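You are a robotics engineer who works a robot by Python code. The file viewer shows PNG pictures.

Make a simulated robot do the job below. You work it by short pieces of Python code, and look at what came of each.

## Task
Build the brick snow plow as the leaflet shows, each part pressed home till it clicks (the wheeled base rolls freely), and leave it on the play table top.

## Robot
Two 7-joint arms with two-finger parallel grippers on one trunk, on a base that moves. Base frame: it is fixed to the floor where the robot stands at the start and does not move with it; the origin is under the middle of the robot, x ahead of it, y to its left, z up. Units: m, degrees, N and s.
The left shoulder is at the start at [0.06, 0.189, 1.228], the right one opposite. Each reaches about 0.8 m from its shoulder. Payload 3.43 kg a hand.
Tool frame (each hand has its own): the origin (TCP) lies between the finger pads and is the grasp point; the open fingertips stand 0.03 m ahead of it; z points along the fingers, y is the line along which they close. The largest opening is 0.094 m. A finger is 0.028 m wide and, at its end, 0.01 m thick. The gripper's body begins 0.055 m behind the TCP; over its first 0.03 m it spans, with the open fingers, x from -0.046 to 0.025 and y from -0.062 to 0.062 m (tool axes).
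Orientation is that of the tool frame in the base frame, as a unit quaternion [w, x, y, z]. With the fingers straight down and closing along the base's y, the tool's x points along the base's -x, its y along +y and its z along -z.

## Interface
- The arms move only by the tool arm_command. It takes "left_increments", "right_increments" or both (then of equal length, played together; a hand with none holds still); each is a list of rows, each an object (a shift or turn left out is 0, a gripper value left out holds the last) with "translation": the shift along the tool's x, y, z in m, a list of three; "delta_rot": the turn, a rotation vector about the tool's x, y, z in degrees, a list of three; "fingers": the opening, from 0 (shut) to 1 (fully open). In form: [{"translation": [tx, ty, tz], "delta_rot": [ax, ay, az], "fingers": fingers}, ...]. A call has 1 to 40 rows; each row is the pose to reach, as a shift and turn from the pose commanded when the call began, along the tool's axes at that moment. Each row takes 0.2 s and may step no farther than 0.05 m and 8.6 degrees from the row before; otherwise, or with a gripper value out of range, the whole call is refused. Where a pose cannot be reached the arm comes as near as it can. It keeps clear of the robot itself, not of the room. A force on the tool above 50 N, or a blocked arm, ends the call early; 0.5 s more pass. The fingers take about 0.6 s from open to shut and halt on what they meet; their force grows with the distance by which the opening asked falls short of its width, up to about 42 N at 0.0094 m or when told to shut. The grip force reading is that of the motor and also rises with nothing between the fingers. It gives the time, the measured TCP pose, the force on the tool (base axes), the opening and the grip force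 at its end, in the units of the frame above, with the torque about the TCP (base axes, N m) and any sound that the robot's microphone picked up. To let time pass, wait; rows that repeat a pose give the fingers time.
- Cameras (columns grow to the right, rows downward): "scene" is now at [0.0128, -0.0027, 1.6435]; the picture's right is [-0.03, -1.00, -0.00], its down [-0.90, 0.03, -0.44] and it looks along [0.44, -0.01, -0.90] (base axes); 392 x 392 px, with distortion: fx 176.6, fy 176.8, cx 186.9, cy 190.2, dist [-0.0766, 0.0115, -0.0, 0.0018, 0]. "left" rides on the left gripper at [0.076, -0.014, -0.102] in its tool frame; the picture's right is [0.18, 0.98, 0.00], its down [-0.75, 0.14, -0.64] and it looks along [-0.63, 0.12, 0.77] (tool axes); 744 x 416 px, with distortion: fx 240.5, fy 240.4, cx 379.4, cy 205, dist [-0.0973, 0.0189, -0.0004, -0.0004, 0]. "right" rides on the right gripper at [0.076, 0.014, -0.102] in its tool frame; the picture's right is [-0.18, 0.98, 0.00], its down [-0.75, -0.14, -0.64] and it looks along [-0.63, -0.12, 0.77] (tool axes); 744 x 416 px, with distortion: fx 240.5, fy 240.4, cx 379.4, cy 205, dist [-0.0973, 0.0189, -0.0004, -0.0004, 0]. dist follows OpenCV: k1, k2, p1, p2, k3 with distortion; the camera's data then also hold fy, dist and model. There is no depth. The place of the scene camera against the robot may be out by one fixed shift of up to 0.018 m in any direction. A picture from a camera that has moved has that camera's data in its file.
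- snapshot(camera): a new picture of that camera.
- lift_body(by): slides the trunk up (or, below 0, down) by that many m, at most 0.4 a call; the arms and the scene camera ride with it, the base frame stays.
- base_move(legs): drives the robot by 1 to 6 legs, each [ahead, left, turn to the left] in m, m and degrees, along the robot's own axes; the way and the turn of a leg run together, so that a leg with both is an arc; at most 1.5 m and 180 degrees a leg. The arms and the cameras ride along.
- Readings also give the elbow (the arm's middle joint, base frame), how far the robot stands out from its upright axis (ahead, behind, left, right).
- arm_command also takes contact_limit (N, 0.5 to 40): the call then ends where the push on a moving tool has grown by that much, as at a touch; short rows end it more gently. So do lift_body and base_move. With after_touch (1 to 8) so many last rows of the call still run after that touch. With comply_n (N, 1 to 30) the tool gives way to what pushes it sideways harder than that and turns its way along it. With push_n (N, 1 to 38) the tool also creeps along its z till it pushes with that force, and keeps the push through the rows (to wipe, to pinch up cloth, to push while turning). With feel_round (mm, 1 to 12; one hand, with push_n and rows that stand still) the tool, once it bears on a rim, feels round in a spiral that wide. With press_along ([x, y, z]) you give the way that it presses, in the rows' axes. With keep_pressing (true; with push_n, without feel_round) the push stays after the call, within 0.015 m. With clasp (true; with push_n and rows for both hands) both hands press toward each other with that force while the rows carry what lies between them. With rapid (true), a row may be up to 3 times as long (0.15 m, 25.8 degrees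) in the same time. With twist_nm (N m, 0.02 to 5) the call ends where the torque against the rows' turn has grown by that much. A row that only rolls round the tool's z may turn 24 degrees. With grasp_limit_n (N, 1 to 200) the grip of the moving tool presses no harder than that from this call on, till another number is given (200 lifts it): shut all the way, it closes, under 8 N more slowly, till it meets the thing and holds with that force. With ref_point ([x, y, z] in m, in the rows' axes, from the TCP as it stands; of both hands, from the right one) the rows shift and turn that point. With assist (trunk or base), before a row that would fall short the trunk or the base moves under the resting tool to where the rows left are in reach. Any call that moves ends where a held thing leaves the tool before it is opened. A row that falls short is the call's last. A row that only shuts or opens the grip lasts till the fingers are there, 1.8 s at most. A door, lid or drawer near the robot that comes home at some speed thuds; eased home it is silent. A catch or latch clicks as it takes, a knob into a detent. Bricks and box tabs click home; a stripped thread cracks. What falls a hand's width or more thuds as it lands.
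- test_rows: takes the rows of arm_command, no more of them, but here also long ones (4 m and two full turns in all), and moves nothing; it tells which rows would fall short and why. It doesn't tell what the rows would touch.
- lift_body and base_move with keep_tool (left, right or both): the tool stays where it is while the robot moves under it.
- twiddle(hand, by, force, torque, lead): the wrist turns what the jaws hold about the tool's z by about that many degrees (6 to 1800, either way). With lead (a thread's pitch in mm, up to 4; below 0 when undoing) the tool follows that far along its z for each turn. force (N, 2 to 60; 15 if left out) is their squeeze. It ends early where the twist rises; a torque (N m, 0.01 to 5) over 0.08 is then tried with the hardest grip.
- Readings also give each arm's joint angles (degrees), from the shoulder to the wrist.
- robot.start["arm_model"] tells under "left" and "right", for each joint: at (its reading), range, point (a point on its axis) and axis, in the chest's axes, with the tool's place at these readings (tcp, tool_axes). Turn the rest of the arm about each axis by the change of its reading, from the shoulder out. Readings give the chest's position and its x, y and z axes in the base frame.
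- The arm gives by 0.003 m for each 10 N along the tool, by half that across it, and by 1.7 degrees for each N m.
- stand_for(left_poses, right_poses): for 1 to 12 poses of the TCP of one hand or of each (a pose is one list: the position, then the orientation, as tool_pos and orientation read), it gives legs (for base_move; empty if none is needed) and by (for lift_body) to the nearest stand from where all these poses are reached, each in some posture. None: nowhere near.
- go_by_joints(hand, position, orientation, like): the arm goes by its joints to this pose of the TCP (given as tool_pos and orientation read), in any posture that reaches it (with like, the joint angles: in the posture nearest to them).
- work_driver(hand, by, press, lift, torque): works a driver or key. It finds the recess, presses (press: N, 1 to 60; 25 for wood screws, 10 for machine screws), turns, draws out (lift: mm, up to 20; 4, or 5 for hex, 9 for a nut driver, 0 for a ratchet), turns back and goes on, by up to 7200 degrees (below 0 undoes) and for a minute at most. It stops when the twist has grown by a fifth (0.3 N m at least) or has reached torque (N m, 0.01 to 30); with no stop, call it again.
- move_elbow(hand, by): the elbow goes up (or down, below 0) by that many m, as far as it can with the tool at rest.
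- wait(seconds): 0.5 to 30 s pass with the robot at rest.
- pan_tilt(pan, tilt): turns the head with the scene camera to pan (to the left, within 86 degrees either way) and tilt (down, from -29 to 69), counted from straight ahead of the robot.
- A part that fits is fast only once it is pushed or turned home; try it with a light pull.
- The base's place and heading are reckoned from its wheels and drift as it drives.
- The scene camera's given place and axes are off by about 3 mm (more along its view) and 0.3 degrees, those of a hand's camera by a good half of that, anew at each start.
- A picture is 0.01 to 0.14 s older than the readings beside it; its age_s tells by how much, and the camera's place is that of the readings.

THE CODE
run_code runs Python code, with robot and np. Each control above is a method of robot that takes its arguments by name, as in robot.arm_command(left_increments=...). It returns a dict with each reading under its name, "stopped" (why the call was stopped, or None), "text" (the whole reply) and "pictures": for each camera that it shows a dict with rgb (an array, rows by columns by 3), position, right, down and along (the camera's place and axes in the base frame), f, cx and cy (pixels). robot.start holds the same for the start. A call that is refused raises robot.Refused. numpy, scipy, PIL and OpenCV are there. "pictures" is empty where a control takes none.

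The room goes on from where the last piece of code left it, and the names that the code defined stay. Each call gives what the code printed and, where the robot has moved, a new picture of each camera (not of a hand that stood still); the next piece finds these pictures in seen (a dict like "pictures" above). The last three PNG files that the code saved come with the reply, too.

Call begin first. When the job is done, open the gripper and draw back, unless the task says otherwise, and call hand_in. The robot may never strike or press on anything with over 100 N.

Request:
begin()

```text
The code runs in /workdir/runs/start0.
clock: 0.0
left_tool_pos: [0.4701, 0.2889, 0.9836]
left_orientation: [-0.001, 0.0, 1.0, 0.0]
left_contact_force: [-0.3, -0.3, -0.2]
left_wrist_torque: [0.01, 0.0, 0.0]
left_gripper_width: 0.0939
left_grasp_force: 0.0
left_joint angles: [13.7, 38.2, 20.6, 90.1, 0.0, 31.0, -13.7]
left_elbow: [0.3023, 0.2464, 1.4041]
right_tool_pos: [0.3349, -0.4187, 0.9775]
right_orientation: [-0.002, 0.0, 1.0, 0.0]
right_contact_force: [-0.5, -0.1, -0.9]
right_wrist_torque: [0.0, -0.03, -0.01]
right_gripper_width: 0.0939
right_grasp_force: 0.0
right_joint angles: [40.0, 27.5, 30.2, 100.9, 0.1, 21.3, -40.0]
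right_elbow: [0.2325, -0.3338, 1.4229]
trunk travel left (down, up): [-0.8, 0.19]
robot x, y, heading: [0.0034, -0.0, 0.2]
stands out: [0.521, 0.23, 0.35, 0.48]
chest position: [0.0015, -0.0004, 1.228]
chest axes: [[1.0, 0.0, -0.0017], [0.0, 1.0, 0.0004], [0.0017, -0.0004, 1.0]]
head pan, tilt: [-1.6, 63.9]
at 0 s; pictures: scene, right, left
```

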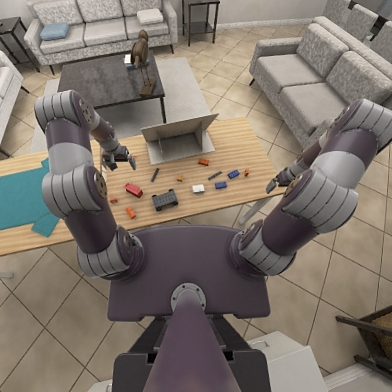

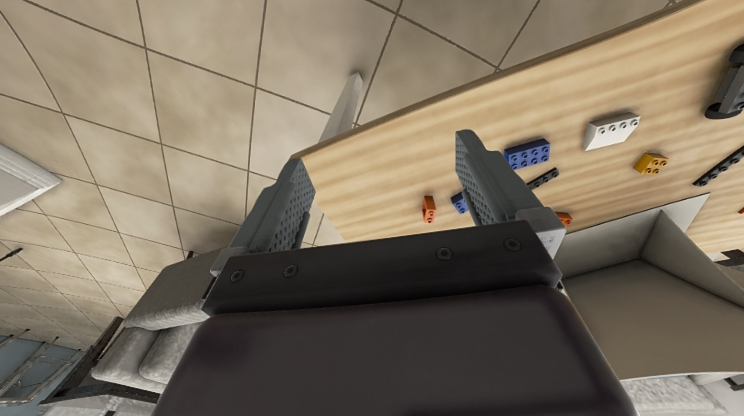

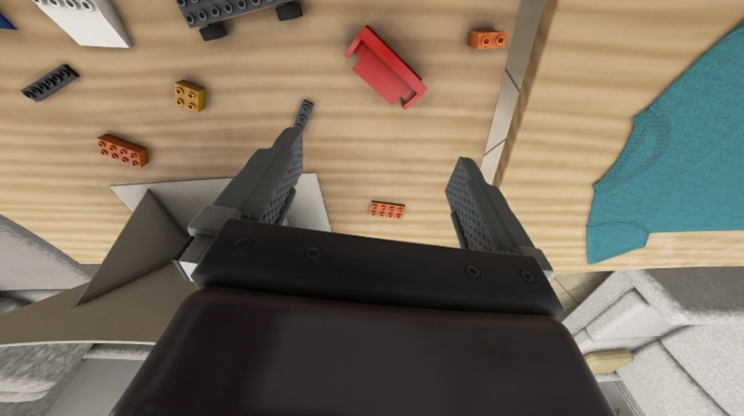

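```python
from PIL import Image
import cv2, json
print(robot.start.keys())
for k,v in robot.start.items():
    if k not in ('pictures','text'): print(k, v)
for c,p in robot.start['pictures'].items():
    print(c,{k:v for k,v in p.items() if k!='rgb'})
im=Image.fromarray(robot.start['pictures']['scene']['rgb'])
im.crop((90,90,300,250)).resize((1260,960),Image.LANCZOS).save('s0.png')
```

```text
dict_keys(['stopped', 'text', 'clock', 'left_tool_pos', 'left_orientation', 'left_contact_force', 'left_wrist_torque', 'left_gripper_width', 'left_grasp_force', 'left_joint angles', 'left_elbow', 'right_tool_pos', 'right_orientation', 'right_contact_force', 'right_wrist_torque', 'right_gripper_width', 'right_grasp_force', 'right_joint angles', 'right_elbow', 'trunk travel left (down, up)', 'robot x, y, heading', 'stands out', 'chest position', 'chest axes', 'head pan, tilt', 'pictures', 'arm_model'])
stopped None
clock 0.0
left_tool_pos [0.4701, 0.2889, 0.9836]
left_orientation [-0.001, 0.0, 1.0, 0.0]
left_contact_force [-0.3, -0.3, -0.2]
left_wrist_torque [0.01, 0.0, 0.0]
left_gripper_width 0.0939
left_grasp_force 0.0
left_joint angles [13.7, 38.2, 20.6, 90.1, 0.0, 31.0, -13.7]
left_elbow [0.3023, 0.2464, 1.4041]
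right_tool_pos [0.3349, -0.4187, 0.9775]
right_orientation [-0.002, 0.0, 1.0, 0.0]
right_contact_force [-0.5, -0.1, -0.9]
right_wrist_torque [0.0, -0.03, -0.01]
right_gripper_width 0.0939
right_grasp_force 0.0
right_joint angles [40.0, 27.5, 30.2, 100.9, 0.1, 21.3, -40.0]
right_elbow [0.2325, -0.3338, 1.4229]
trunk travel left (down, up) [-0.8, 0.19]
robot x, y, heading [0.0034, -0.0, 0.2]
stands out [0.521, 0.23, 0.35, 0.48]
chest position [0.0015, -0.0004, 1.228]
chest axes [[1.0, 0.0, -0.0017], [0.0, 1.0, 0.0004], [0.0017, -0.0004, 1.0]]
head pan, tilt [-1.6, 63.9]
arm_model {'left': {'at': [13.71, 38.19, 20.64, 90.15, 0.01, 30.98, -13.72], 'range': [[-129.0, 129.0], [-18.0, 155.0], [-26.0, 95.0], [2.0, 147.0], [-164.0, 164.0], [-115.0, 55.0], [-172.0, 172.0]], 'point': [[0.0581, 0.1893, -0.0996], [0.0579, 0.1893, 0.0004], [0.1531, 0.2126, 0.1254], [0.3024, 0.2491, 0.1781], [0.3747, 0.2667, 0.1219], [0.467, 0.2891, -0.0356], [0.4672, 0.2891, -0.1056]], 'axis': [[-0.0017, 0.0004, 1.0], [-0.2369, 0.9715, -0.0008], [-0.2369, 0.9715, -0.0008], [-0.2369, 0.9715, -0.0008], [-0.5021, -0.1217, 0.8562], [-0.2371, 0.9715, -0.0009], [-0.0024, 0.0004, 1.0]], 'slides': [False, False, False, False, False, False, False], 'tcp': [0.4675, 0.289, -0.2406], 'tool_axes': [[-1.0, 0.0, -0.0024], [0.0, 1.0, -0.0004], [0.0024, -0.0004, -1.0]]}, 'right': {'at': [39.97, 27.53, 30.23, 100.95, 0.06, 21.26, -40.03], 'range': [[-129.0, 129.0], [-18.0, 155.0], [-26.0, 95.0], [2.0, 147.0], [-164.0, 164.0], [-115.0, 55.0], [-172.0, 172.0]], 'point': [[0.0581, -0.1884, -0.0994], [0.0579, -0.1883, 0.0006], [0.1139, -0.2354, 0.1415], [0.2309, -0.3335, 0.1971], [0.2798, -0.3745, 0.1291], [0.3313, -0.4175, -0.0421], [0.3315, -0.4175, -0.1121]], 'axis': [[0.0017, -0.0004, -1.0], [0.6424, 0.7664, 0.0008], [0.6424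, 0.7664, 0.0008], [0.6424, 0.7664, 0.0008], [0.2799, -0.2337, -0.9312], [0.6431, 0.7658, 0.0011], [0.0024, -0.0005, -1.0]], 'slides': [False, False, False, False, False, False, False], 'tcp': [0.3318, -0.4176, -0.2471], 'tool_axes': [[-1.0, -0.0001, -0.0024], [-0.0001, 1.0, -0.0005], [0.0024, -0.0005, -1.0]]}}
scene {'position': array([ 0.0128, -0.0027,  1.6435]), 'right': array([-2.780e-02, -9.996e-01, -4.000e-04]), 'down': array([-0.8981,  0.0251, -0.439 ]), 'along': array([ 0.4389, -0.0119, -0.8985]), 'f': 176.6, 'cx': 186.9, 'cy': 190.2, 'fy': 176.8, 'dist': array([-0.0766,  0.0115, -0.    ,  0.0018,  0.    ]), 'model': 'radial', 'age_s': 0.094}
right {'position': array([ 0.2598, -0.4047,  1.0812]), 'right': array([ 1.838e-01,  9.829e-01, -9.000e-04]), 'down': array([ 0.7548, -0.1406,  0.6407]), 'along': array([ 0.6296, -0.1184, -0.7678]), 'f': 240.5, 'cx': 379.4, 'cy': 205.0, 'fy': 240.4, 'dist': array([-0.0973,  0.0189, -0.0004, -0.0004,  0.    ]), 'model': 'radial', 'age_s': 0.077}
left {'position': array([0.3949, 0.274 , 1.0883]), 'right': array([-1.826e-01,  9.832e-01,  3.000e-04]), 'down': array([0.7551, 0.1401, 0.6406]), 'along': array([ 0.6297,  0.1172, -0.7679]), 'f': 240.5, 'cx': 379.4, 'cy': 205.0, 'fy': 240.4, 'dist': array([-0.0973,  0.0189, -0.0004, -0.0004,  0.    ]), 'model': 'radial', 'age_s': 0.084}
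at 0 s; pictures: s0.png
```

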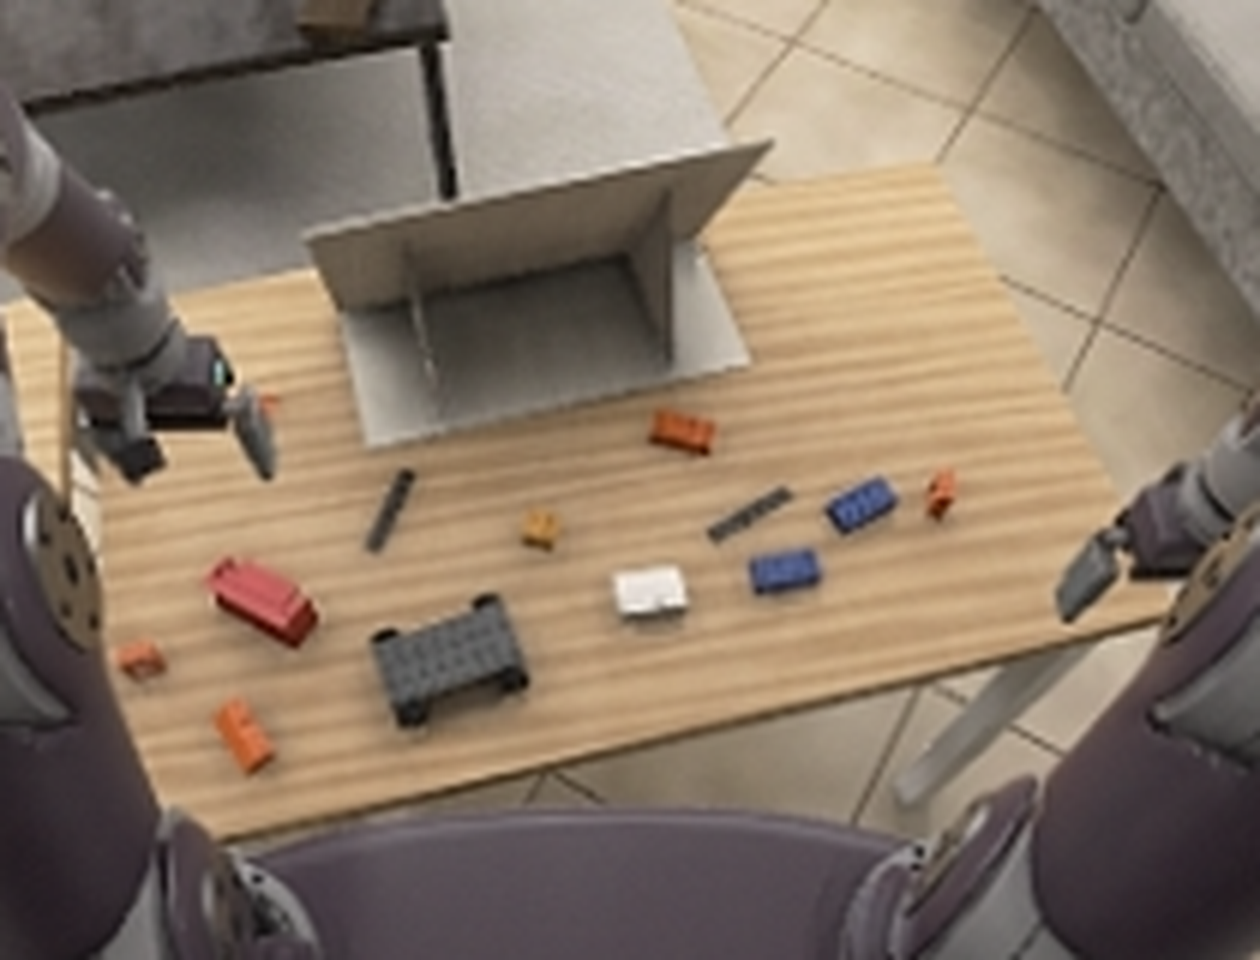

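```python
from scipy.spatial.transform import Rotation as Rot
def K_of(p): return np.array([[p['f'],0,p['cx']],[0,p.get('fy',p['f']),p['cy']],[0,0,1.]])
def Rc(p):
    R=np.array([p['right'],p['down'],p['along']]).T
    u,s,vt=np.linalg.svd(R); return u@vt
def ray(p,uv):
    n=cv2.undistortPointsIter(np.array(uv,float).reshape(-1,1,2),K_of(p),np.array(p['dist'],float),None,None,(3,100,1e-9)).reshape(-1,2)
    d=np.c_[n,np.ones(len(n))]@Rc(p).T
    d/=np.linalg.norm(d,axis=1)[:,None]
    return d if np.ndim(uv)>1 else d[0]
def onz(p,uv,z):
    d=ray(p,uv); o=np.array(p['position'])
    if d.ndim==1: return o+d*(z-o[2])/d[2]
    return o+d*((z-o[2])/d[:,2])[:,None]
def proj(p,X):
    X=np.array(X,float); Xc=(X.reshape(-1,3)-p['position'])@Rc(p)
    uv,_=cv2.projectPoints(Xc,np.zeros(3),np.zeros(3),K_of(p),np.array(p['dist'],float))
    uv=uv.reshape(-1,2); return uv if X.ndim>1 else uv[0]
def tri(obs):
    A=np.zeros((3,3));b=np.zeros(3)
    for p,uv in obs:
        d=ray(p,uv);M=np.eye(3)-np.outer(d,d);A+=M;b+=M@p['position']
    X=np.linalg.solve(A,b)
    return X,[np.round(proj(p,X)-uv,1) for p,uv in obs]
P0=robot.start['pictures']
np.set_printoptions(precision=4,suppress=True,linewidth=150)
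print(tri([(P0['scene'],(180,178)),(P0['left'],(189,95)),(P0['right'],(651,163))]))
print(tri([(P0['scene'],(203.6,162)),(P0['left'],(122,149))]))
print(tri([(P0['scene'],(90+370/6,90+445/6)),(P0['left'],(316,173))]))
print(tri([(P0['scene'],(90+750/6,90+360/6)),(P0['left'],(110,186)),(P0['right'],(710,193))]))
print(tri([(P0['scene'],(90+770/6,90+143/6)),(P0['left'],(0,318))]))
```

```text
(array([0.5261, 0.0245, 0.7496]), [array([-0.2,  0.5]), array([-0.7,  1.6]), array([-0.2,  0.5])])
(array([ 0.634 , -0.1216,  0.7509]), [array([0. , 0.5]), array([-0.1,  1.8])])
(array([0.6502, 0.2027, 0.7171]), [array([0. , 0.6]), array([-0.3,  2. ])])
(array([ 0.5566, -0.0745,  0.8931]), [array([-17.1,   9.2]), array([-105.7,  -33.4]), array([-53.8,  53.5])])
(array([ 0.812 , -0.2006,  0.9587]), [array([0.2, 0.5]), array([0.3, 2.1])])
at 0 s; pictures: none, as the robot has not moved
```

```python
S=P0['scene']
def sc(u,v): return (90+(u+0.5)/6-0.5,90+(v+0.5)/6-0.5)
for n,uv,z in [('base FL',(370,445),.73),('base FR',(750,360),.73),('base BL',(340,310),.73),('base BR',(700,240),.73),('topL',(305,235),.96),('topR',(770,145),.96),('table BR',(935,162),.73),('table nearR',(1165,620),.73),('table nearL',(215,835),.73),('table BL',(65,310),.73),('car',(450,660),.76),('red',(262,600),.75),('white',(650,592),.75)]:
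    print(n,onz(S,sc(*uv),z))
print(tri([(P0['scene'],sc(750,360)),(P0['left'],(110,186))]))
print(tri([(P0['scene'],sc(370,445)),(P0['right'],(710,193))]))
for c in ('left','right'):
    Image.fromarray(P0[c]['rgb']).resize((1488,832),Image.LANCZOS).save(c+'0.png')
```

```text
base FL [0.6489 0.203  0.73  ]
base FR [ 0.7484 -0.2033  0.73  ]
base BL [0.8335 0.2493 0.73  ]
base BR [ 0.9265 -0.1629  0.73  ]
topL [0.7147 0.2243 0.96  ]
topR [ 0.8154 -0.1973  0.96  ]
table BR [ 1.0536 -0.4647  0.73  ]
table nearR [ 0.4256 -0.5785  0.73  ]
table nearL [0.2422 0.3158 0.73  ]
table BL [0.8492 0.5692 0.73  ]
car [0.391  0.1085 0.76  ]
red [0.4617 0.2906 0.75  ]
white [ 0.4598 -0.0772  0.75  ]
(array([ 0.7325, -0.2004,  0.743 ]), [array([0.1, 0.7]), array([0. , 2.2])])
(array([0.6333, 0.2002, 0.7443]), [array([-0.1,  0.8]), array([-0.6,  2.3])])
at 0 s; pictures: left0.png, right0.png
```

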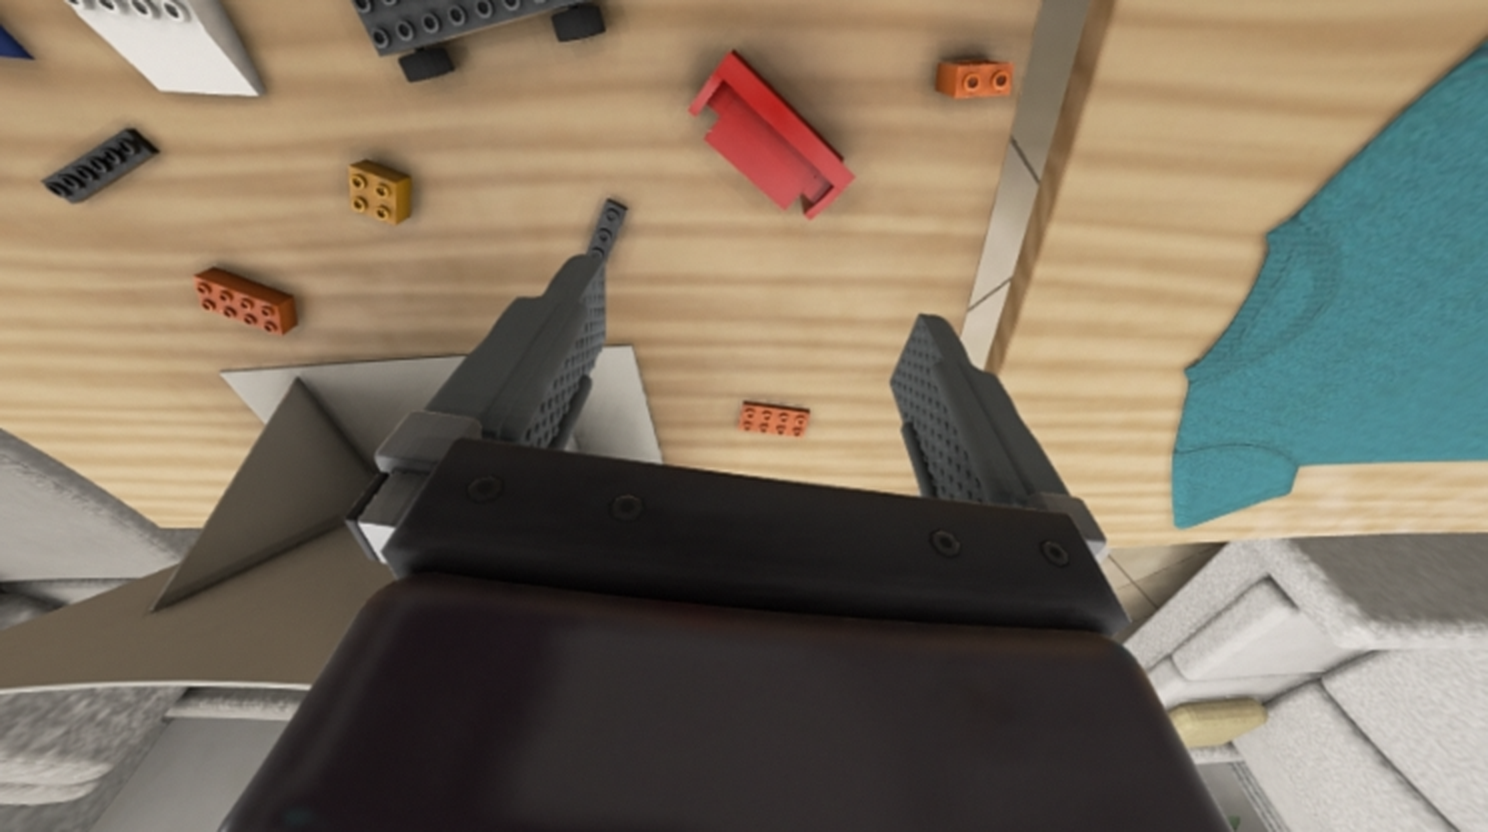

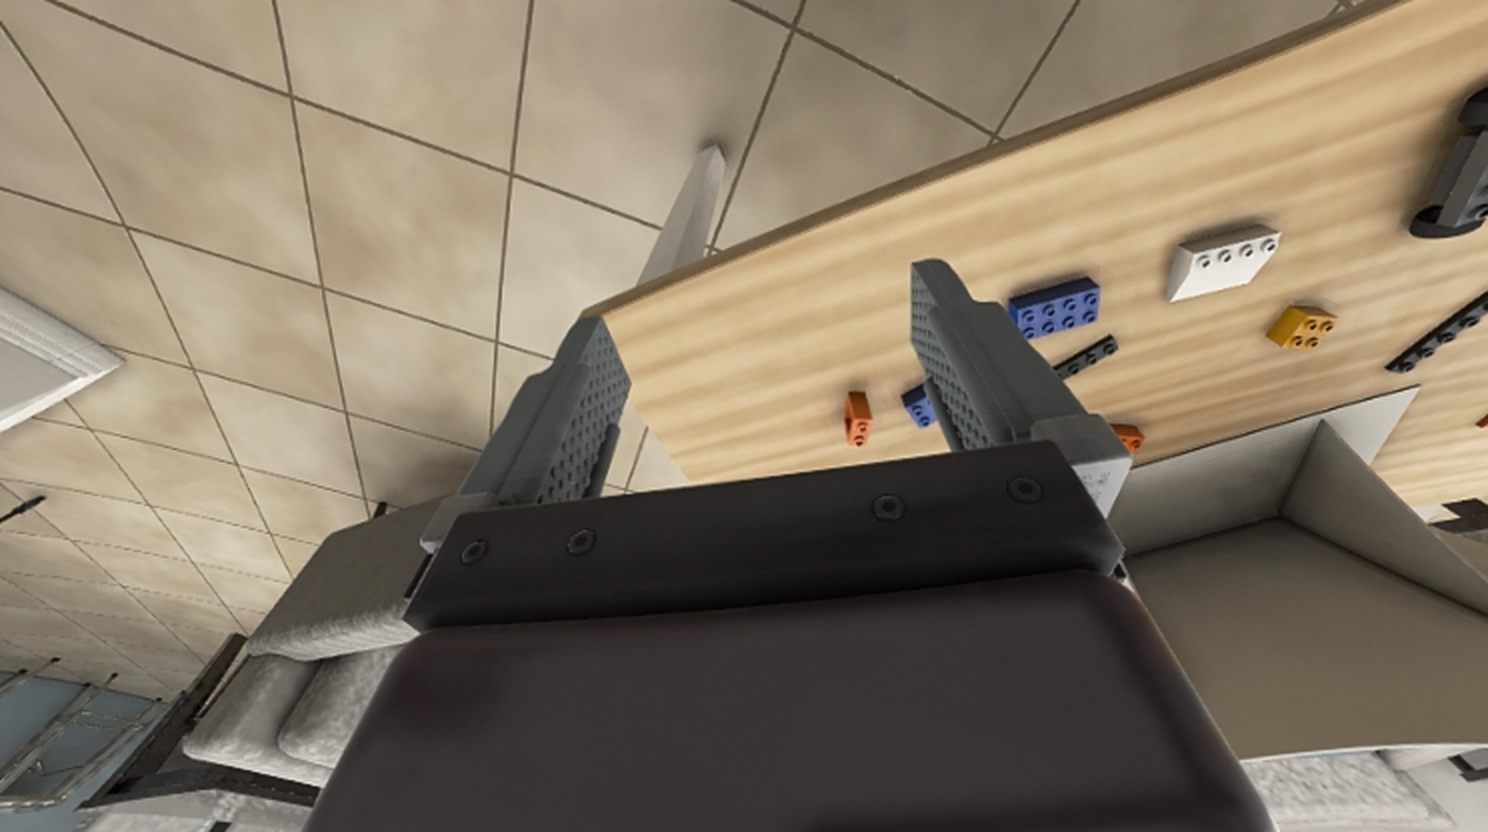

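```python
import time
def q2R(q): return Rot.from_quat([q[1],q[2],q[3],q[0]]).as_matrix()
def R2q(R):
    x,y,z,w=Rot.from_matrix(R).as_quat(); return [float(w),float(x),float(y),float(z)]
RD=np.diag([-1.,1,-1])
def Rz(a): return Rot.from_euler('z',a,degrees=True).as_matrix()
def Ry(a): return Rot.from_euler('y',a,degrees=True).as_matrix()
def Rx(a): return Rot.from_euler('x',a,degrees=True).as_matrix()
def down(yaw,pitch=0): return Rz(yaw)@RD@Ry(pitch)
last=dict(robot.start)
def upd(r):
    global last
    last.update({k:v for k,v in r.items()}); return r
def pose(h): return np.array(last[h+'_tool_pos']),q2R(last[h+'_orientation'])
for pos,yaw,pit in [((0.95,0.08,1.0),193,0),((0.9,0.08,1.0),193,0),((0.85,0.08,1.03),193,0),((0.92,0.08,1.0),193,-20),((0.92,0.08,1.0),193,20)]:
    r=robot.stand_for(left_poses=[list(pos)+R2q(down(yaw,pit))])
    print(pos,pit,np.round(down(yaw,pit)[:,2],2),r['text'])
```

```text
(0.95, 0.08, 1.0) 0 [ 0.  0. -1.] legs: [[0.375, -0.15, 0.0]]
by: 0.0
(0.9, 0.08, 1.0) 0 [ 0.  0. -1.] legs: [[0.375, -0.15, 0.0]]
by: 0.0
(0.85, 0.08, 1.03) 0 [ 0.  0. -1.] legs: [[0.375, -0.15, 0.0]]
by: 0.0
(0.92, 0.08, 1.0) -20 [-0.33 -0.08 -0.94] legs: [[1.125, 0.375, 0.0], [0.0, 0.0, -90.0]]
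by: 0.0
(0.92, 0.08, 1.0) 20 [ 0.33  0.08 -0.94] legs: [[0.375, -0.15, 0.0]]
by: 0.0
at 0 s; pictures: scene
```

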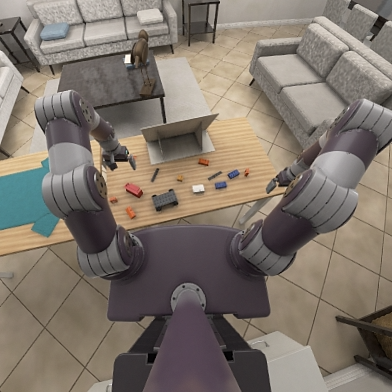

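```python
views={}
for pan,tilt in [(-45,45),(-86,55),(0,40),(60,50)]:
    r=upd(robot.pan_tilt(pan=pan,tilt=tilt))
    p=r['pictures'].get('scene') or robot.snapshot(camera='scene')['pictures']['scene']
    views[(pan,tilt)]=p
ims=[cv2.resize(v['rgb'],(784,784),interpolation=cv2.INTER_CUBIC) for v in views.values()]
Image.fromarray(np.vstack([np.hstack(ims[:2]),np.hstack(ims[2:])])).save('a.png')
def topview(p,z,x0,x1,y0,y1,res):
    xs=np.arange(x1,x0,-res); ys=np.arange(y1,y0,-res)
    X,Y=np.meshgrid(xs,ys,indexing='ij')
    W=np.stack([X,Y,np.full_like(X,z)],-1).reshape(-1,3)
    Xc=(W-p['position'])@Rc(p)
    ok=Xc[:,2]>0.01
    n=Xc[:,:2]/np.maximum(Xc[:,2:],0.01); r2=(n**2).sum(1)
    k1,k2,p1,p2,k3=p['dist']
    f=1+k1*r2+k2*r2**2
    xd=n[:,0]*f+2*p1*n[:,0]*n[:,1]+p2*(r2+2*n[:,0]**2); yd=n[:,1]*f+p1*(r2+2*n[:,1]**2)+2*p2*n[:,0]*n[:,1]
    u=xd*p['f']+p['cx']; v=yd*p['fy']+p['cy']
    u[~ok]=-10
    return cv2.remap(p['rgb'],u.reshape(X.shape).astype('f4'),v.reshape(X.shape).astype('f4'),cv2.INTER_CUBIC)
def gridded(p,z,x0,x1,y0,y1,res,step):
    im=topview(p,z,x0,x1,y0,y1,res).copy()
    for x in np.arange(np.ceil(x0/step)*step,x1,step):
        r=int(round((x1-x)/res)); cv2.line(im,(0,r),(im.shape[1],r),(0,200,255),1); cv2.putText(im,'%.3g'%(round(x,4)+0),(2,r-2),0,0.4,(255,0,0),1)
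    for y in np.arange(np.ceil(y0/step)*step,y1,step):
        c=int(round((y1-y)/res)); cv2.line(im,(c,0),(c,im.shape[0]),(0,200,255),1); cv2.putText(im,'%.3g'%(round(y,4)+0),(c+2,12),0,0.4,(255,0,0),1)
    return im
Image.fromarray(np.hstack([gridded(views[(-45,45)],0,-1,3,-2.5,1,0.005,0.5),gridded(views[(0,40)],0,-1,3,-2,2,0.005,0.5)])).save('b.png')
```

```text
at 7 s; pictures: scene, a.png, b.png
```

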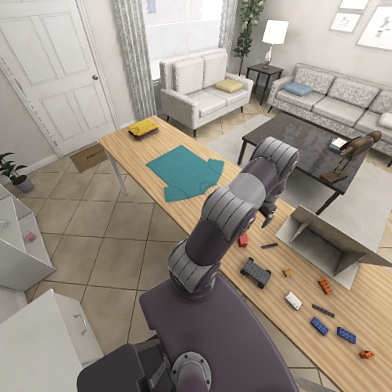

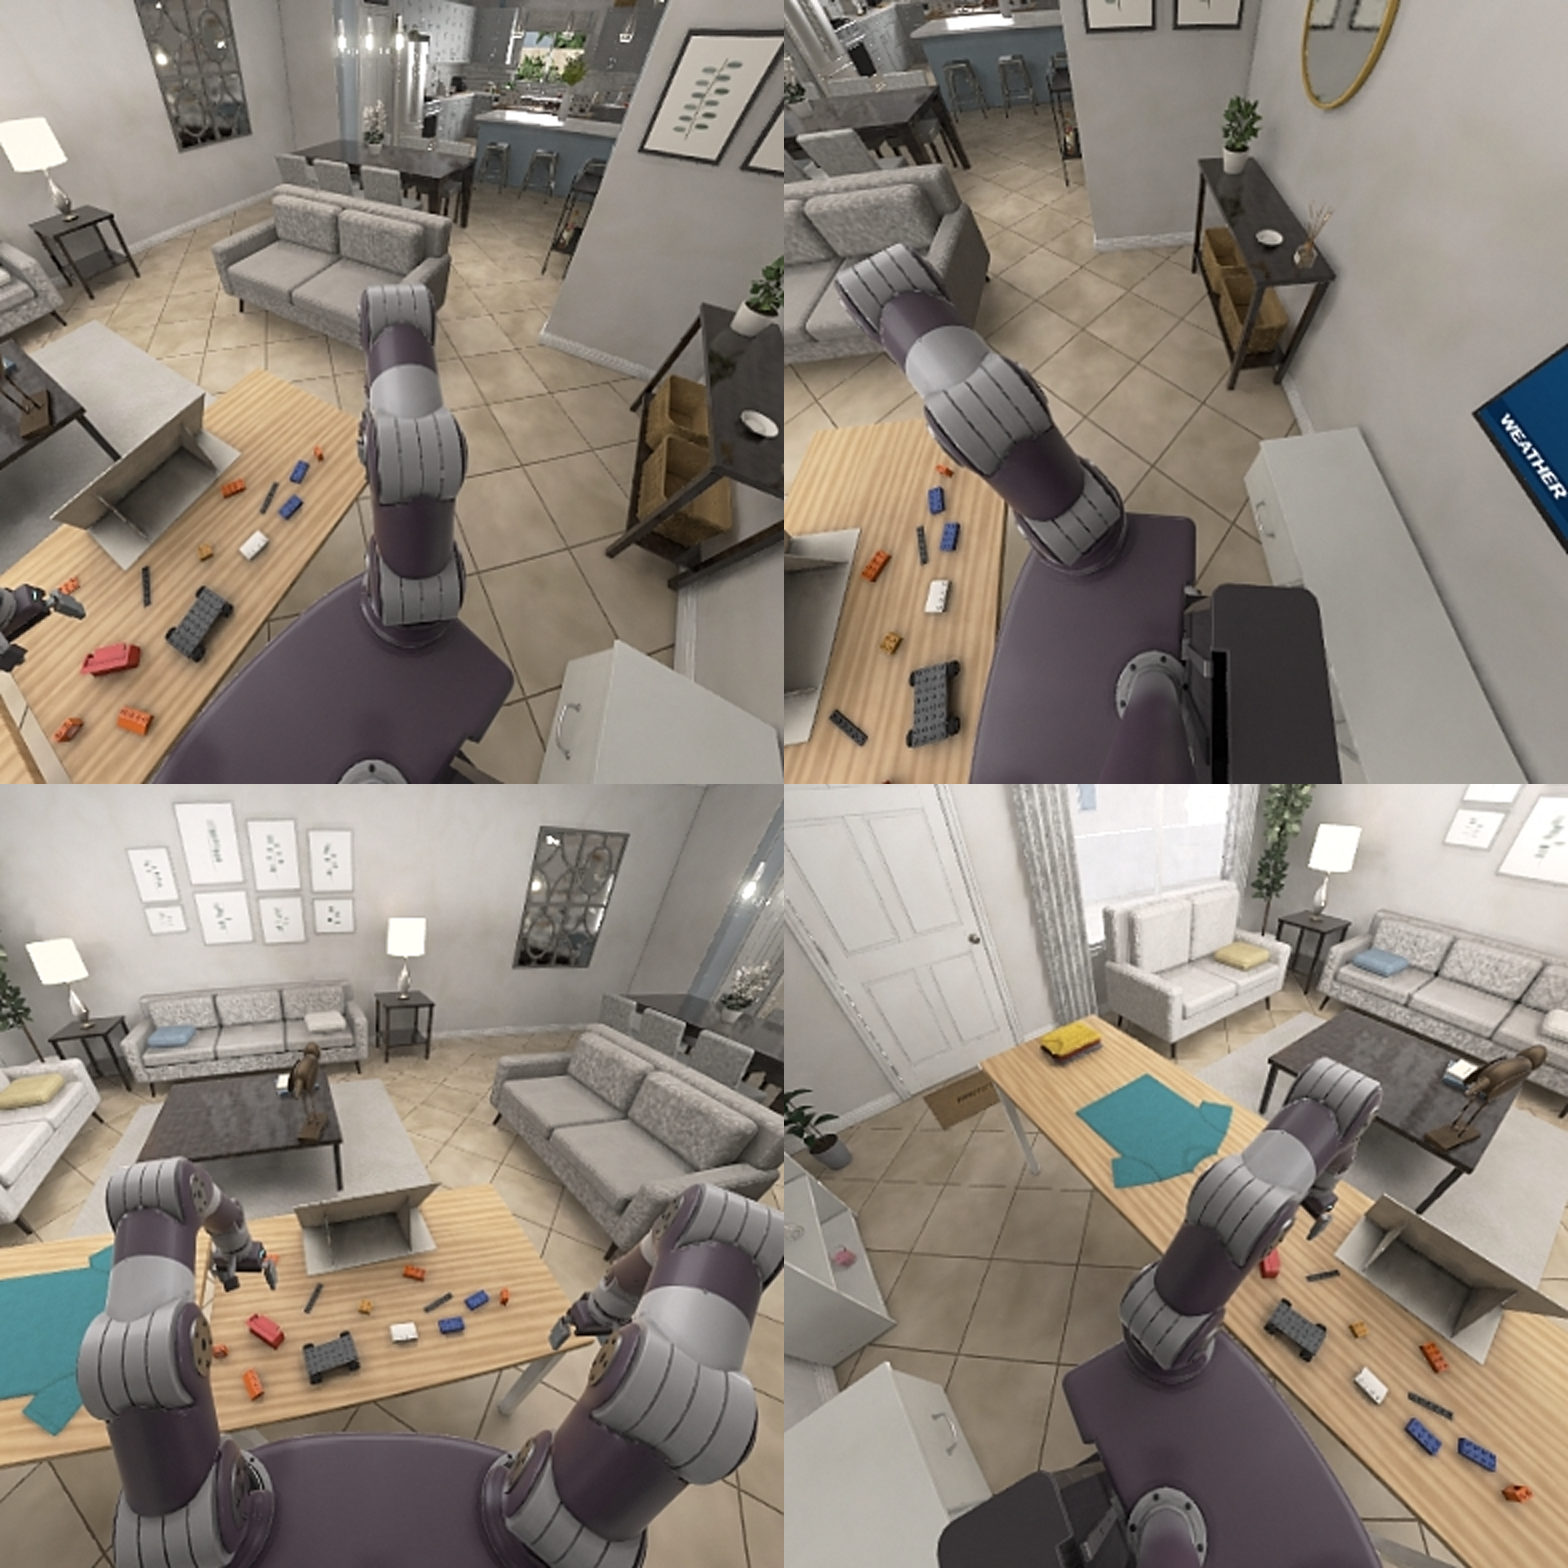

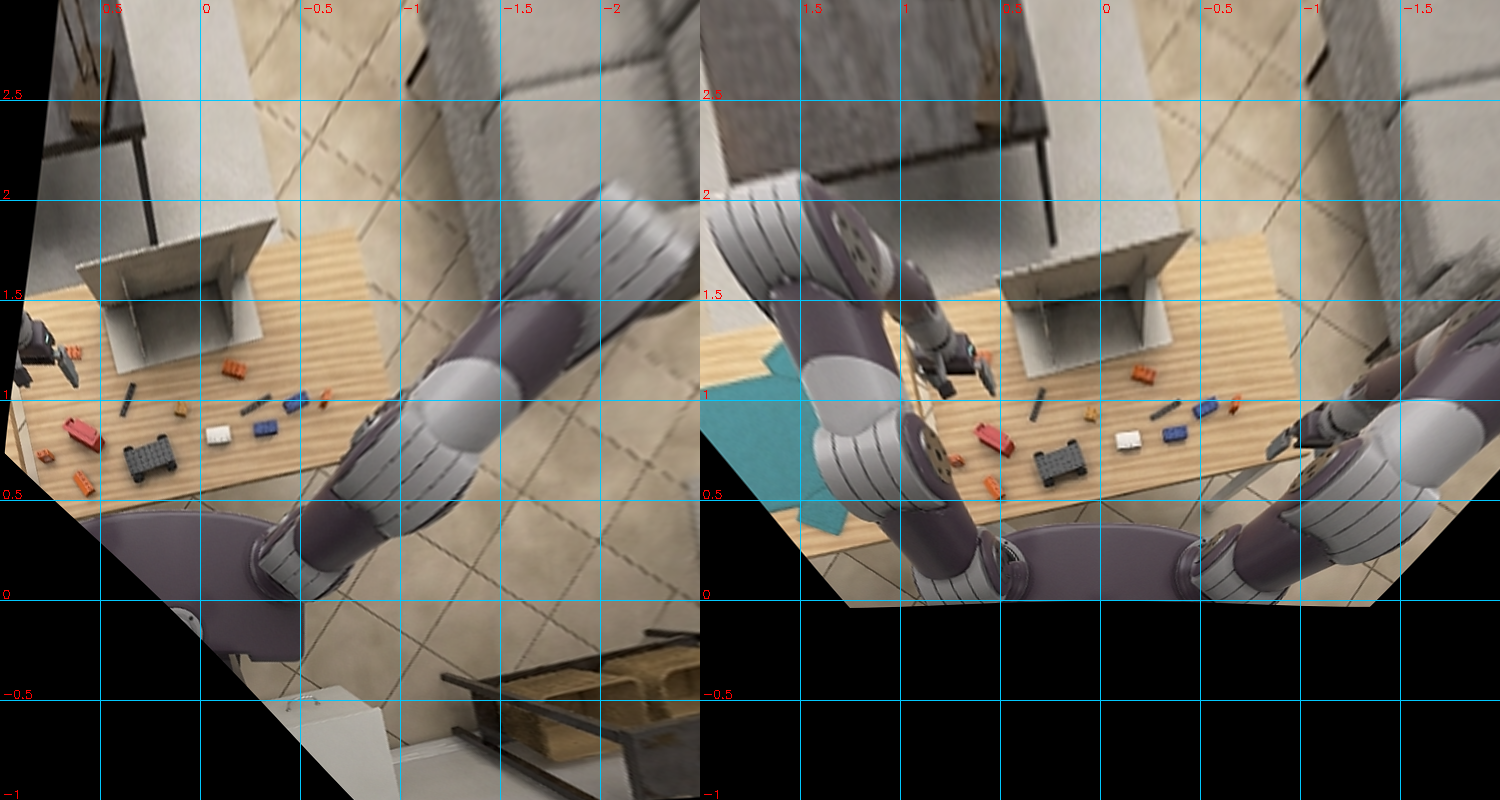

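```python
def rows_to(h,pos,R=None,step=0.04,astep=7.5,fingers=None,n=None,hold=0,frm=None):
    p0,R0=frm if frm is not None else pose(h)
    if R is None: R=R0
    dp=R0.T@(np.array(pos,float)-p0); rv=Rot.from_matrix(R0.T@R).as_rotvec(degrees=True)
    if n is None: n=max(1,int(np.ceil(max(np.linalg.norm(dp)/step,np.linalg.norm(rv)/astep))))
    rows=[]
    for i in list(range(1,n+1))+[n]*hold:
        row={'translation':[float(x) for x in dp*i/n],'delta_rot':[float(x) for x in rv*i/n]}
        if fingers is not None: row['fingers']=float(fingers)
        rows.append(row)
    return rows
def brief(r,h):
    p,R=pose(h)
    yaw=np.degrees(np.arctan2(-R[1,0],-R[0,0]))
    print(h,'pos',p,'yaw %.1f'%yaw,'z',np.round(R[:,2],3),'F',r.get(h+'_contact_force'),'w',r.get(h+'_gripper_width'),'g',r.get(h+'_grasp_force'),'stop:',r['stopped'])
    extra=[l for l in r['text'].split('\n') if not any(l.startswith(k) for k in ('clock','left_','right_','trunk travel','robot x','stands out','chest','head pan'))]
    if extra: print('   ',' | '.join(extra))
def go(h,pos,R=None,quiet=False,step=0.04,astep=7.5,fingers=None,n=None,hold=0,**kw):
    rows=rows_to(h,pos,R,step,astep,fingers,n,hold)
    r=upd(robot.arm_command(**{h+'_increments':rows},**kw))
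    if not quiet or r['stopped']: brief(r,h)
    return r
def test(h,pos,R=None):
    return robot.test_rows(**{h+'_increments':rows_to(h,pos,R)})['text']
def snap(c):
    return robot.snapshot(camera=c)['pictures'][c]
upd(robot.pan_tilt(pan=0,tilt=60))
print(test('right',(0.28,-0.42,1.0),down(140)))
```

```text
right hand would fall short: row 18, 19 (row 18: joint 7 at its end (1 is at the shoulder); short by 0.003 m and 6.0 degrees; another posture of the arm reaches the last pose; with assist the robot looks for a place from which the rows are in reach)
at 8 s; pictures: scene
```

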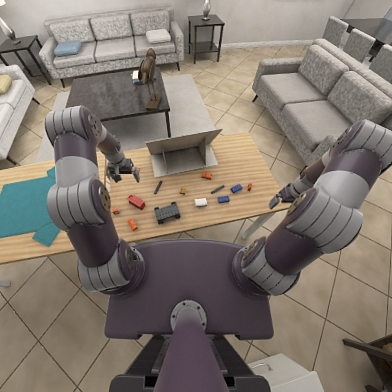

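```python
r=go('right',(0.30,-0.42,1.0),down(115))
p=snap('right'); Image.fromarray(p['rgb']).resize((1488,832),Image.LANCZOS).save('a.png')
Image.fromarray(gridded(p,0.0,-0.8,1.2,-0.8,0.9,0.0025,0.2)).save('b.png')
```

```text
right pos [ 0.3    -0.4183  1.0019] yaw 115.2 z [ 0.004 -0.    -1.   ] F [-0.2, 0.1, 0.2] w 0.0939 g 0.0 stop: None
    right joints allow a turn about the tool's z of: [330.0, -10.0]
at 13 s; pictures: scene, right, a.png, b.png
```

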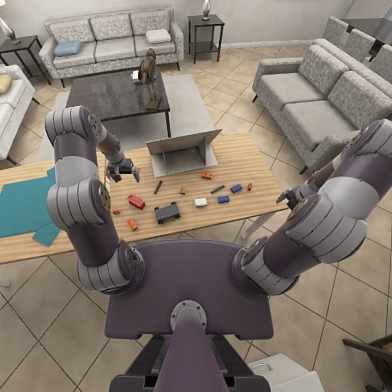

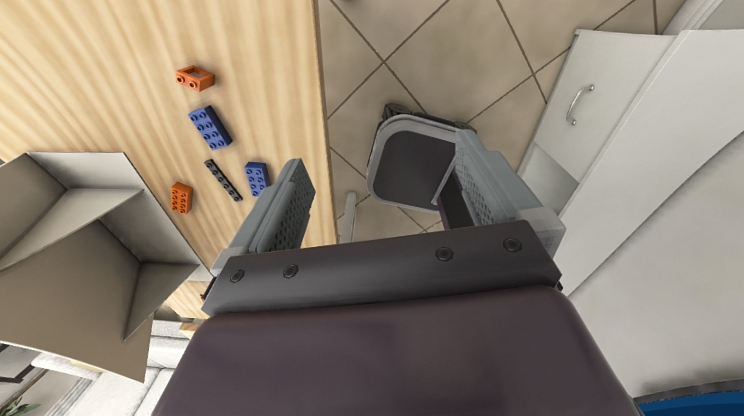

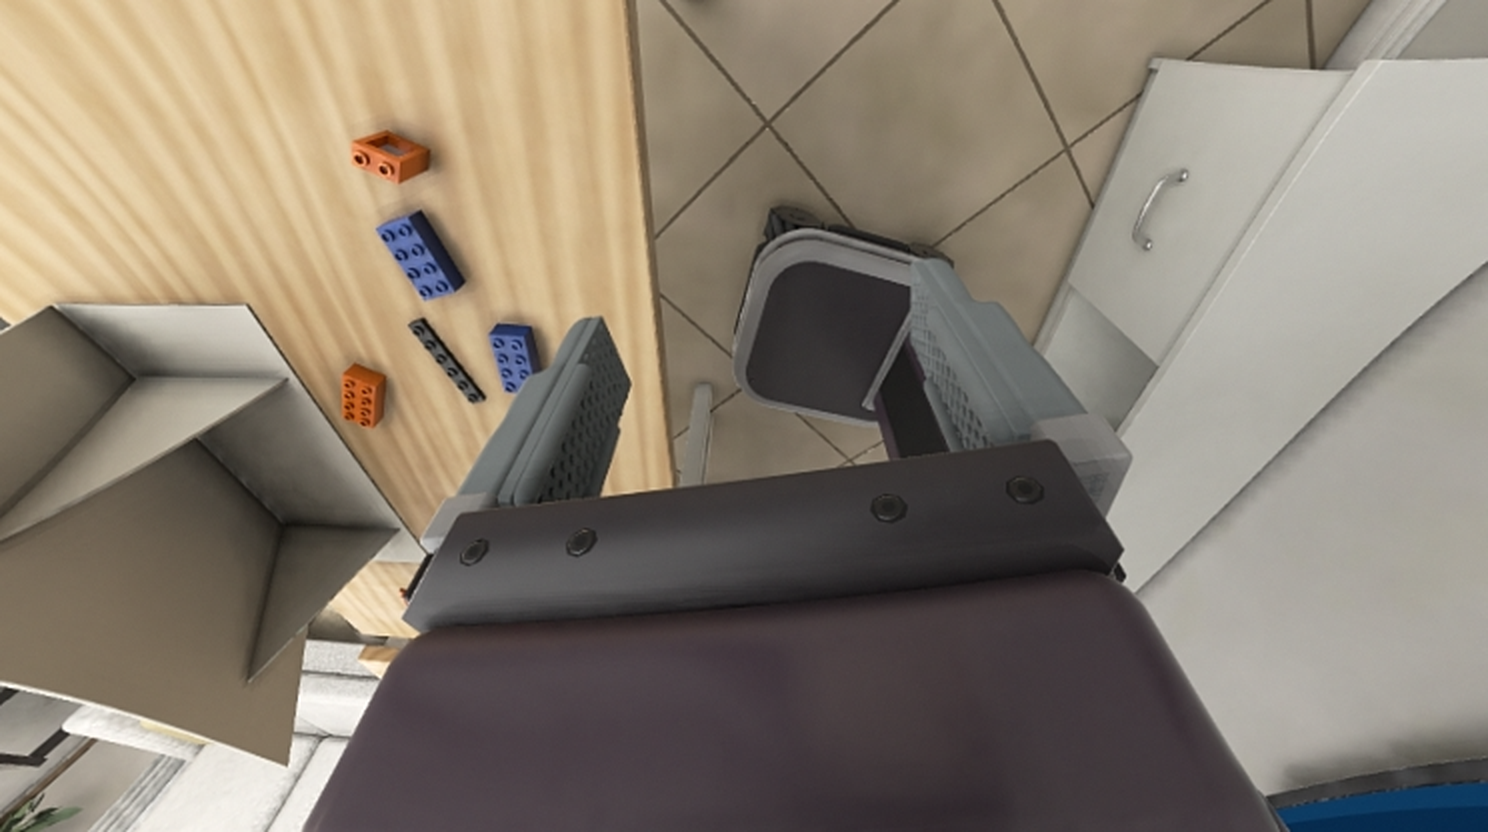

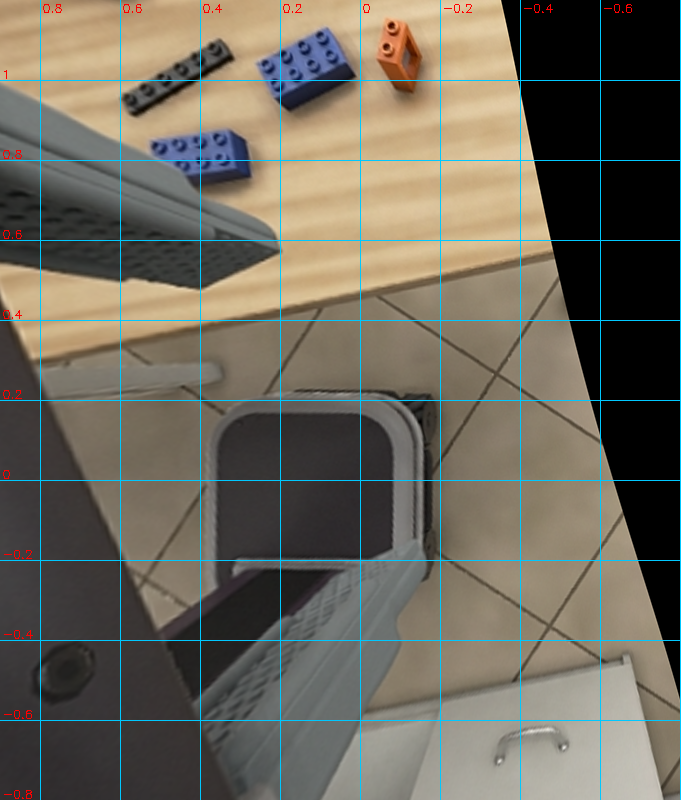

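```python
go('right',(0.33,-0.22,1.1),down(0))
go('left',(0.33,0.22,1.1),down(0))
r=upd(robot.base_move(legs=[[0,0,11.4],[-0.08,-0.5,0],[0,-0.6,0]]))
print(r['text'])
```

```text
right pos [ 0.3315 -0.2198  1.0976] yaw -0.2 z [-0.004  0.    -1.   ] F [-0.2, 0.2, -0.2] w 0.0939 g 0.1 stop: None
    right joints allow a turn about the tool's z of: [170.0, -160.0]
left pos [0.3283 0.2195 1.0994] yaw -0.0 z [ 0.004  0.004 -1.   ] F [-0.4, 0.1, 0.2] w 0.0939 g 0.0 stop: None
    left joints allow a turn about the tool's z of: [160.0, -170.0]
clock: 24.4
left_tool_pos: [0.4162, -0.8063, 1.0998]
left_orientation: [-0.001, -0.117, 0.993, 0.0]
left_contact_force: [0.6, -0.4, 0.2]
left_wrist_torque: [0.0, 0.02, 0.02]
left_gripper_width: 0.0939
left_grasp_force: 0.1
left_joint angles: [6.7, 1.3, 22.8, 124.3, 0.0, 31.6, -6.6]
left_elbow: [0.2525, -0.8609, 1.5147]
right_tool_pos: [0.519, -1.2339, 1.0961]
right_orientation: [0.0, -0.115, 0.993, 0.002]
right_contact_force: [1.1, -0.1, -0.7]
right_wrist_torque: [0.0, 0.0, 0.01]
right_gripper_width: 0.0939
right_grasp_force: 0.0
right_joint angles: [6.4, -0.3, 26.1, 122.2, 0.1, 32.1, -6.3]
right_elbow: [0.3488, -1.2542, 1.5137]
trunk travel left (down, up): [-0.8, 0.19]
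robot x, y, heading: [0.1444, -1.0969, 13.3]
stands out: [0.378, 0.254, 0.28, 0.284]
chest position: [0.1467, -1.0954, 1.228]
chest axes: [[0.973, 0.2307, -0.0008], [-0.2307, 0.973, 0.0021], [0.0013, -0.0019, 1.0]]
head pan, tilt: [0.0, 60.0]
at 24 s; pictures: scene, right, left
```

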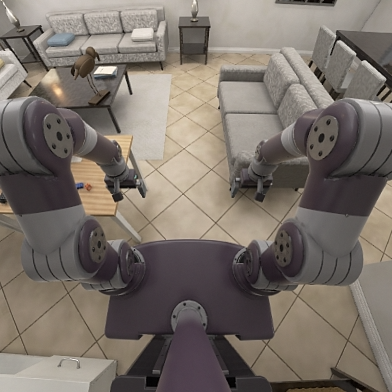

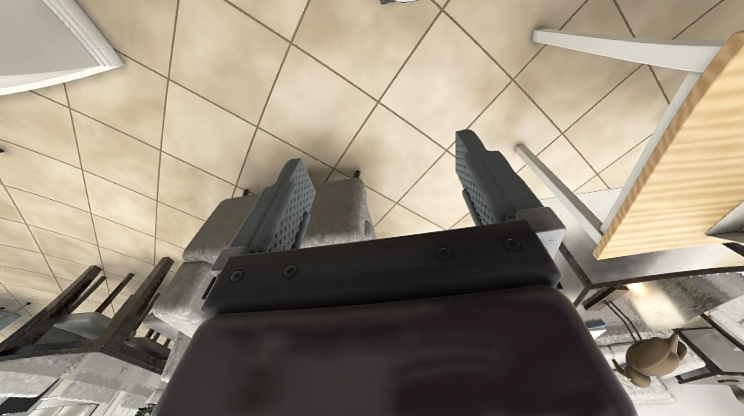

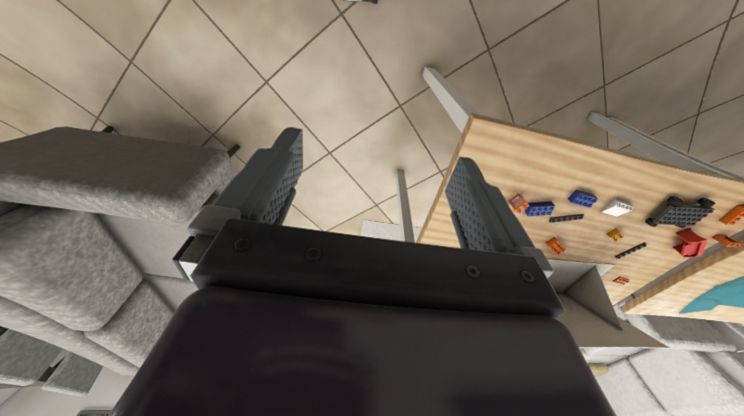

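```python
def uvw(X,a=11.6): return Rz(-a)@np.array(X)
R_,L_,S=seen['right'],seen['left'],seen['scene']
for n,p,uv,z in [('sofa leg',R_,(359,171),0),('sofa leg',L_,(238,146),0),('sofa leg far',S,(217,110),0),('tleg',R_,(535,36),0),('tleg2',R_,(517,147),0),('tleg',L_,(424,69),0),('tleg2',L_,(400,170),0),('tcorner',L_,(470,114),.735),('tcorner far',R_,(597,258),.735),('tcorner far',S,(132,135),.735),('coffee leg',S,(120,132),0),('coffee top',S,(109,106),0.43)]:
    print(n,uvw(onz(p,uv,z)))
print(uvw([0.1444,-1.0969,0]))
```

```text
sofa leg [ 0.8962 -1.5306  0.    ]
sofa leg [ 0.8991 -1.5351  0.    ]
sofa leg far [ 2.2848 -1.4776  0.    ]
tleg [ 0.337  -0.6392  0.    ]
tleg2 [ 0.8752 -0.6287  0.    ]
tleg [ 0.3234 -0.6473  0.    ]
tleg2 [ 0.8654 -0.6128  0.    ]
tcorner [ 0.285  -0.6814  0.735 ]
tcorner far [ 0.9178 -0.6598  0.735 ]
tcorner far [ 0.9278 -0.6627  0.735 ]
coffee leg [ 1.7808 -0.128   0.    ]
coffee top [ 1.7364 -0.1452  0.43  ]
[-0.0791 -1.1035  0.    ]
at 24 s; pictures: none, as the robot has not moved
```

```python
def leg_to(x,y,hd=None):
    bx,by,bh=last['robot x, y, heading']
    d=Rz(-bh)@np.array([x-bx,y-by,0]); return [float(d[0]),float(d[1]),0.0]
def xy(u,v): return (Rz(11.6)@np.array([u,v,0]))[:2]
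def turn_to(h):
    d=(h-last['robot x, y, heading'][2]+180)%360-180
    r=upd(robot.base_move(legs=[[0,0,float(d)]])); print(r['robot x, y, heading'],r['stopped']); return r
def drive(u,v):
    r=upd(robot.base_move(legs=[leg_to(*xy(u,v))])); b=r['robot x, y, heading']; print(b,uvw([b[0],b[1],0]),r['stopped']); return r
r=drive(0.6,-1.09)
if not r['stopped']: r=drive(1.35,-1.07)
if not r['stopped']: r=turn_to(101.6)
```

```text
[0.821, -0.941, 13.5] [ 0.615  -1.0869  0.    ] None
[1.5443, -0.7837, 14.0] [ 1.3552 -1.0782  0.    ] None
[1.546, -0.7862, 102.7] None
at 36 s; pictures: scene, right, left
```

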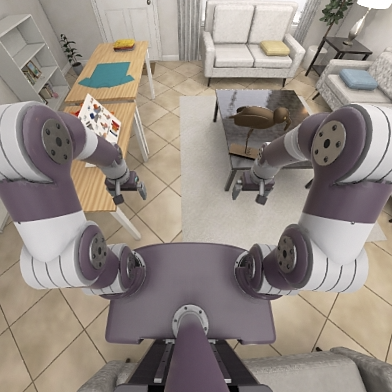

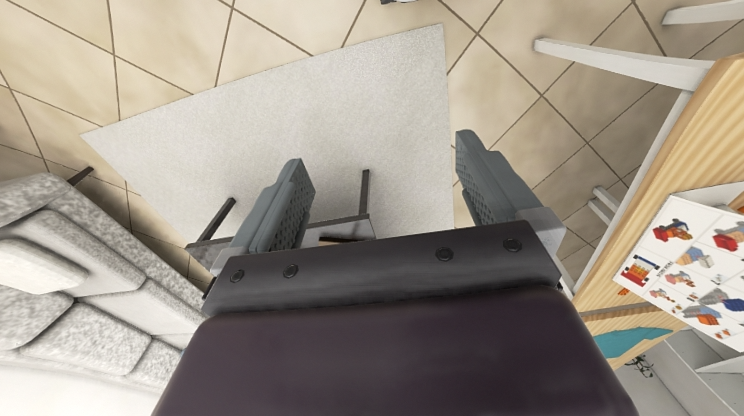

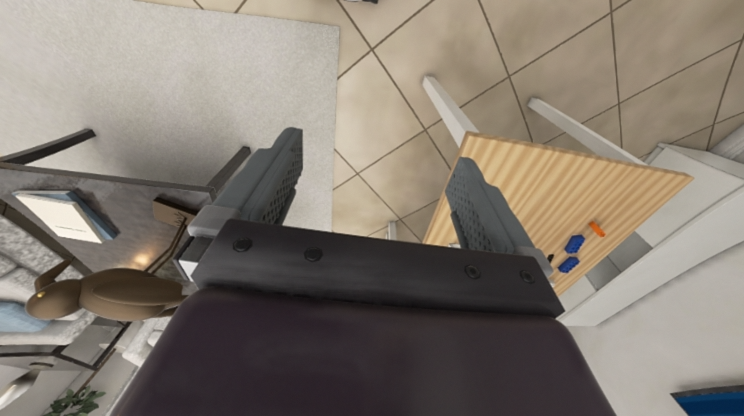

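```python
R_,L_,S=seen['right'],seen['left'],seen['scene']
for n,p,uv,z in [('coffee leg',R_,(366,171),0),('coffee leg',L_,(246,148),0),('tleg',R_,(537,45),0),('tleg',L_,(426,77),0),('tcorner',L_,(467,133),.735),('coffee corner',R_,(369,214),0.42),('coffee corner',S,(232,169),0.42)]:
    print(n,uvw(onz(p,uv,z)))
r=turn_to(191.6)
if not r['stopped']: r=drive(1.33,-0.55)
```

```text
coffee leg [ 1.7541 -0.1014  0.    ]
coffee leg [ 1.7537 -0.0946  0.    ]
tleg [ 0.8829 -0.6226  0.    ]
tleg [ 0.8853 -0.6383  0.    ]
tcorner [ 0.9266 -0.67    0.735 ]
coffee corner [ 1.7151 -0.1365  0.42  ]
coffee corner [ 1.7241 -0.1302  0.42  ]
[1.5433, -0.7833, -164.6] None
[1.4102, -0.261, -164.9] [ 1.3289 -0.5392  0.    ] None
at 44 s; pictures: scene, right, left
```

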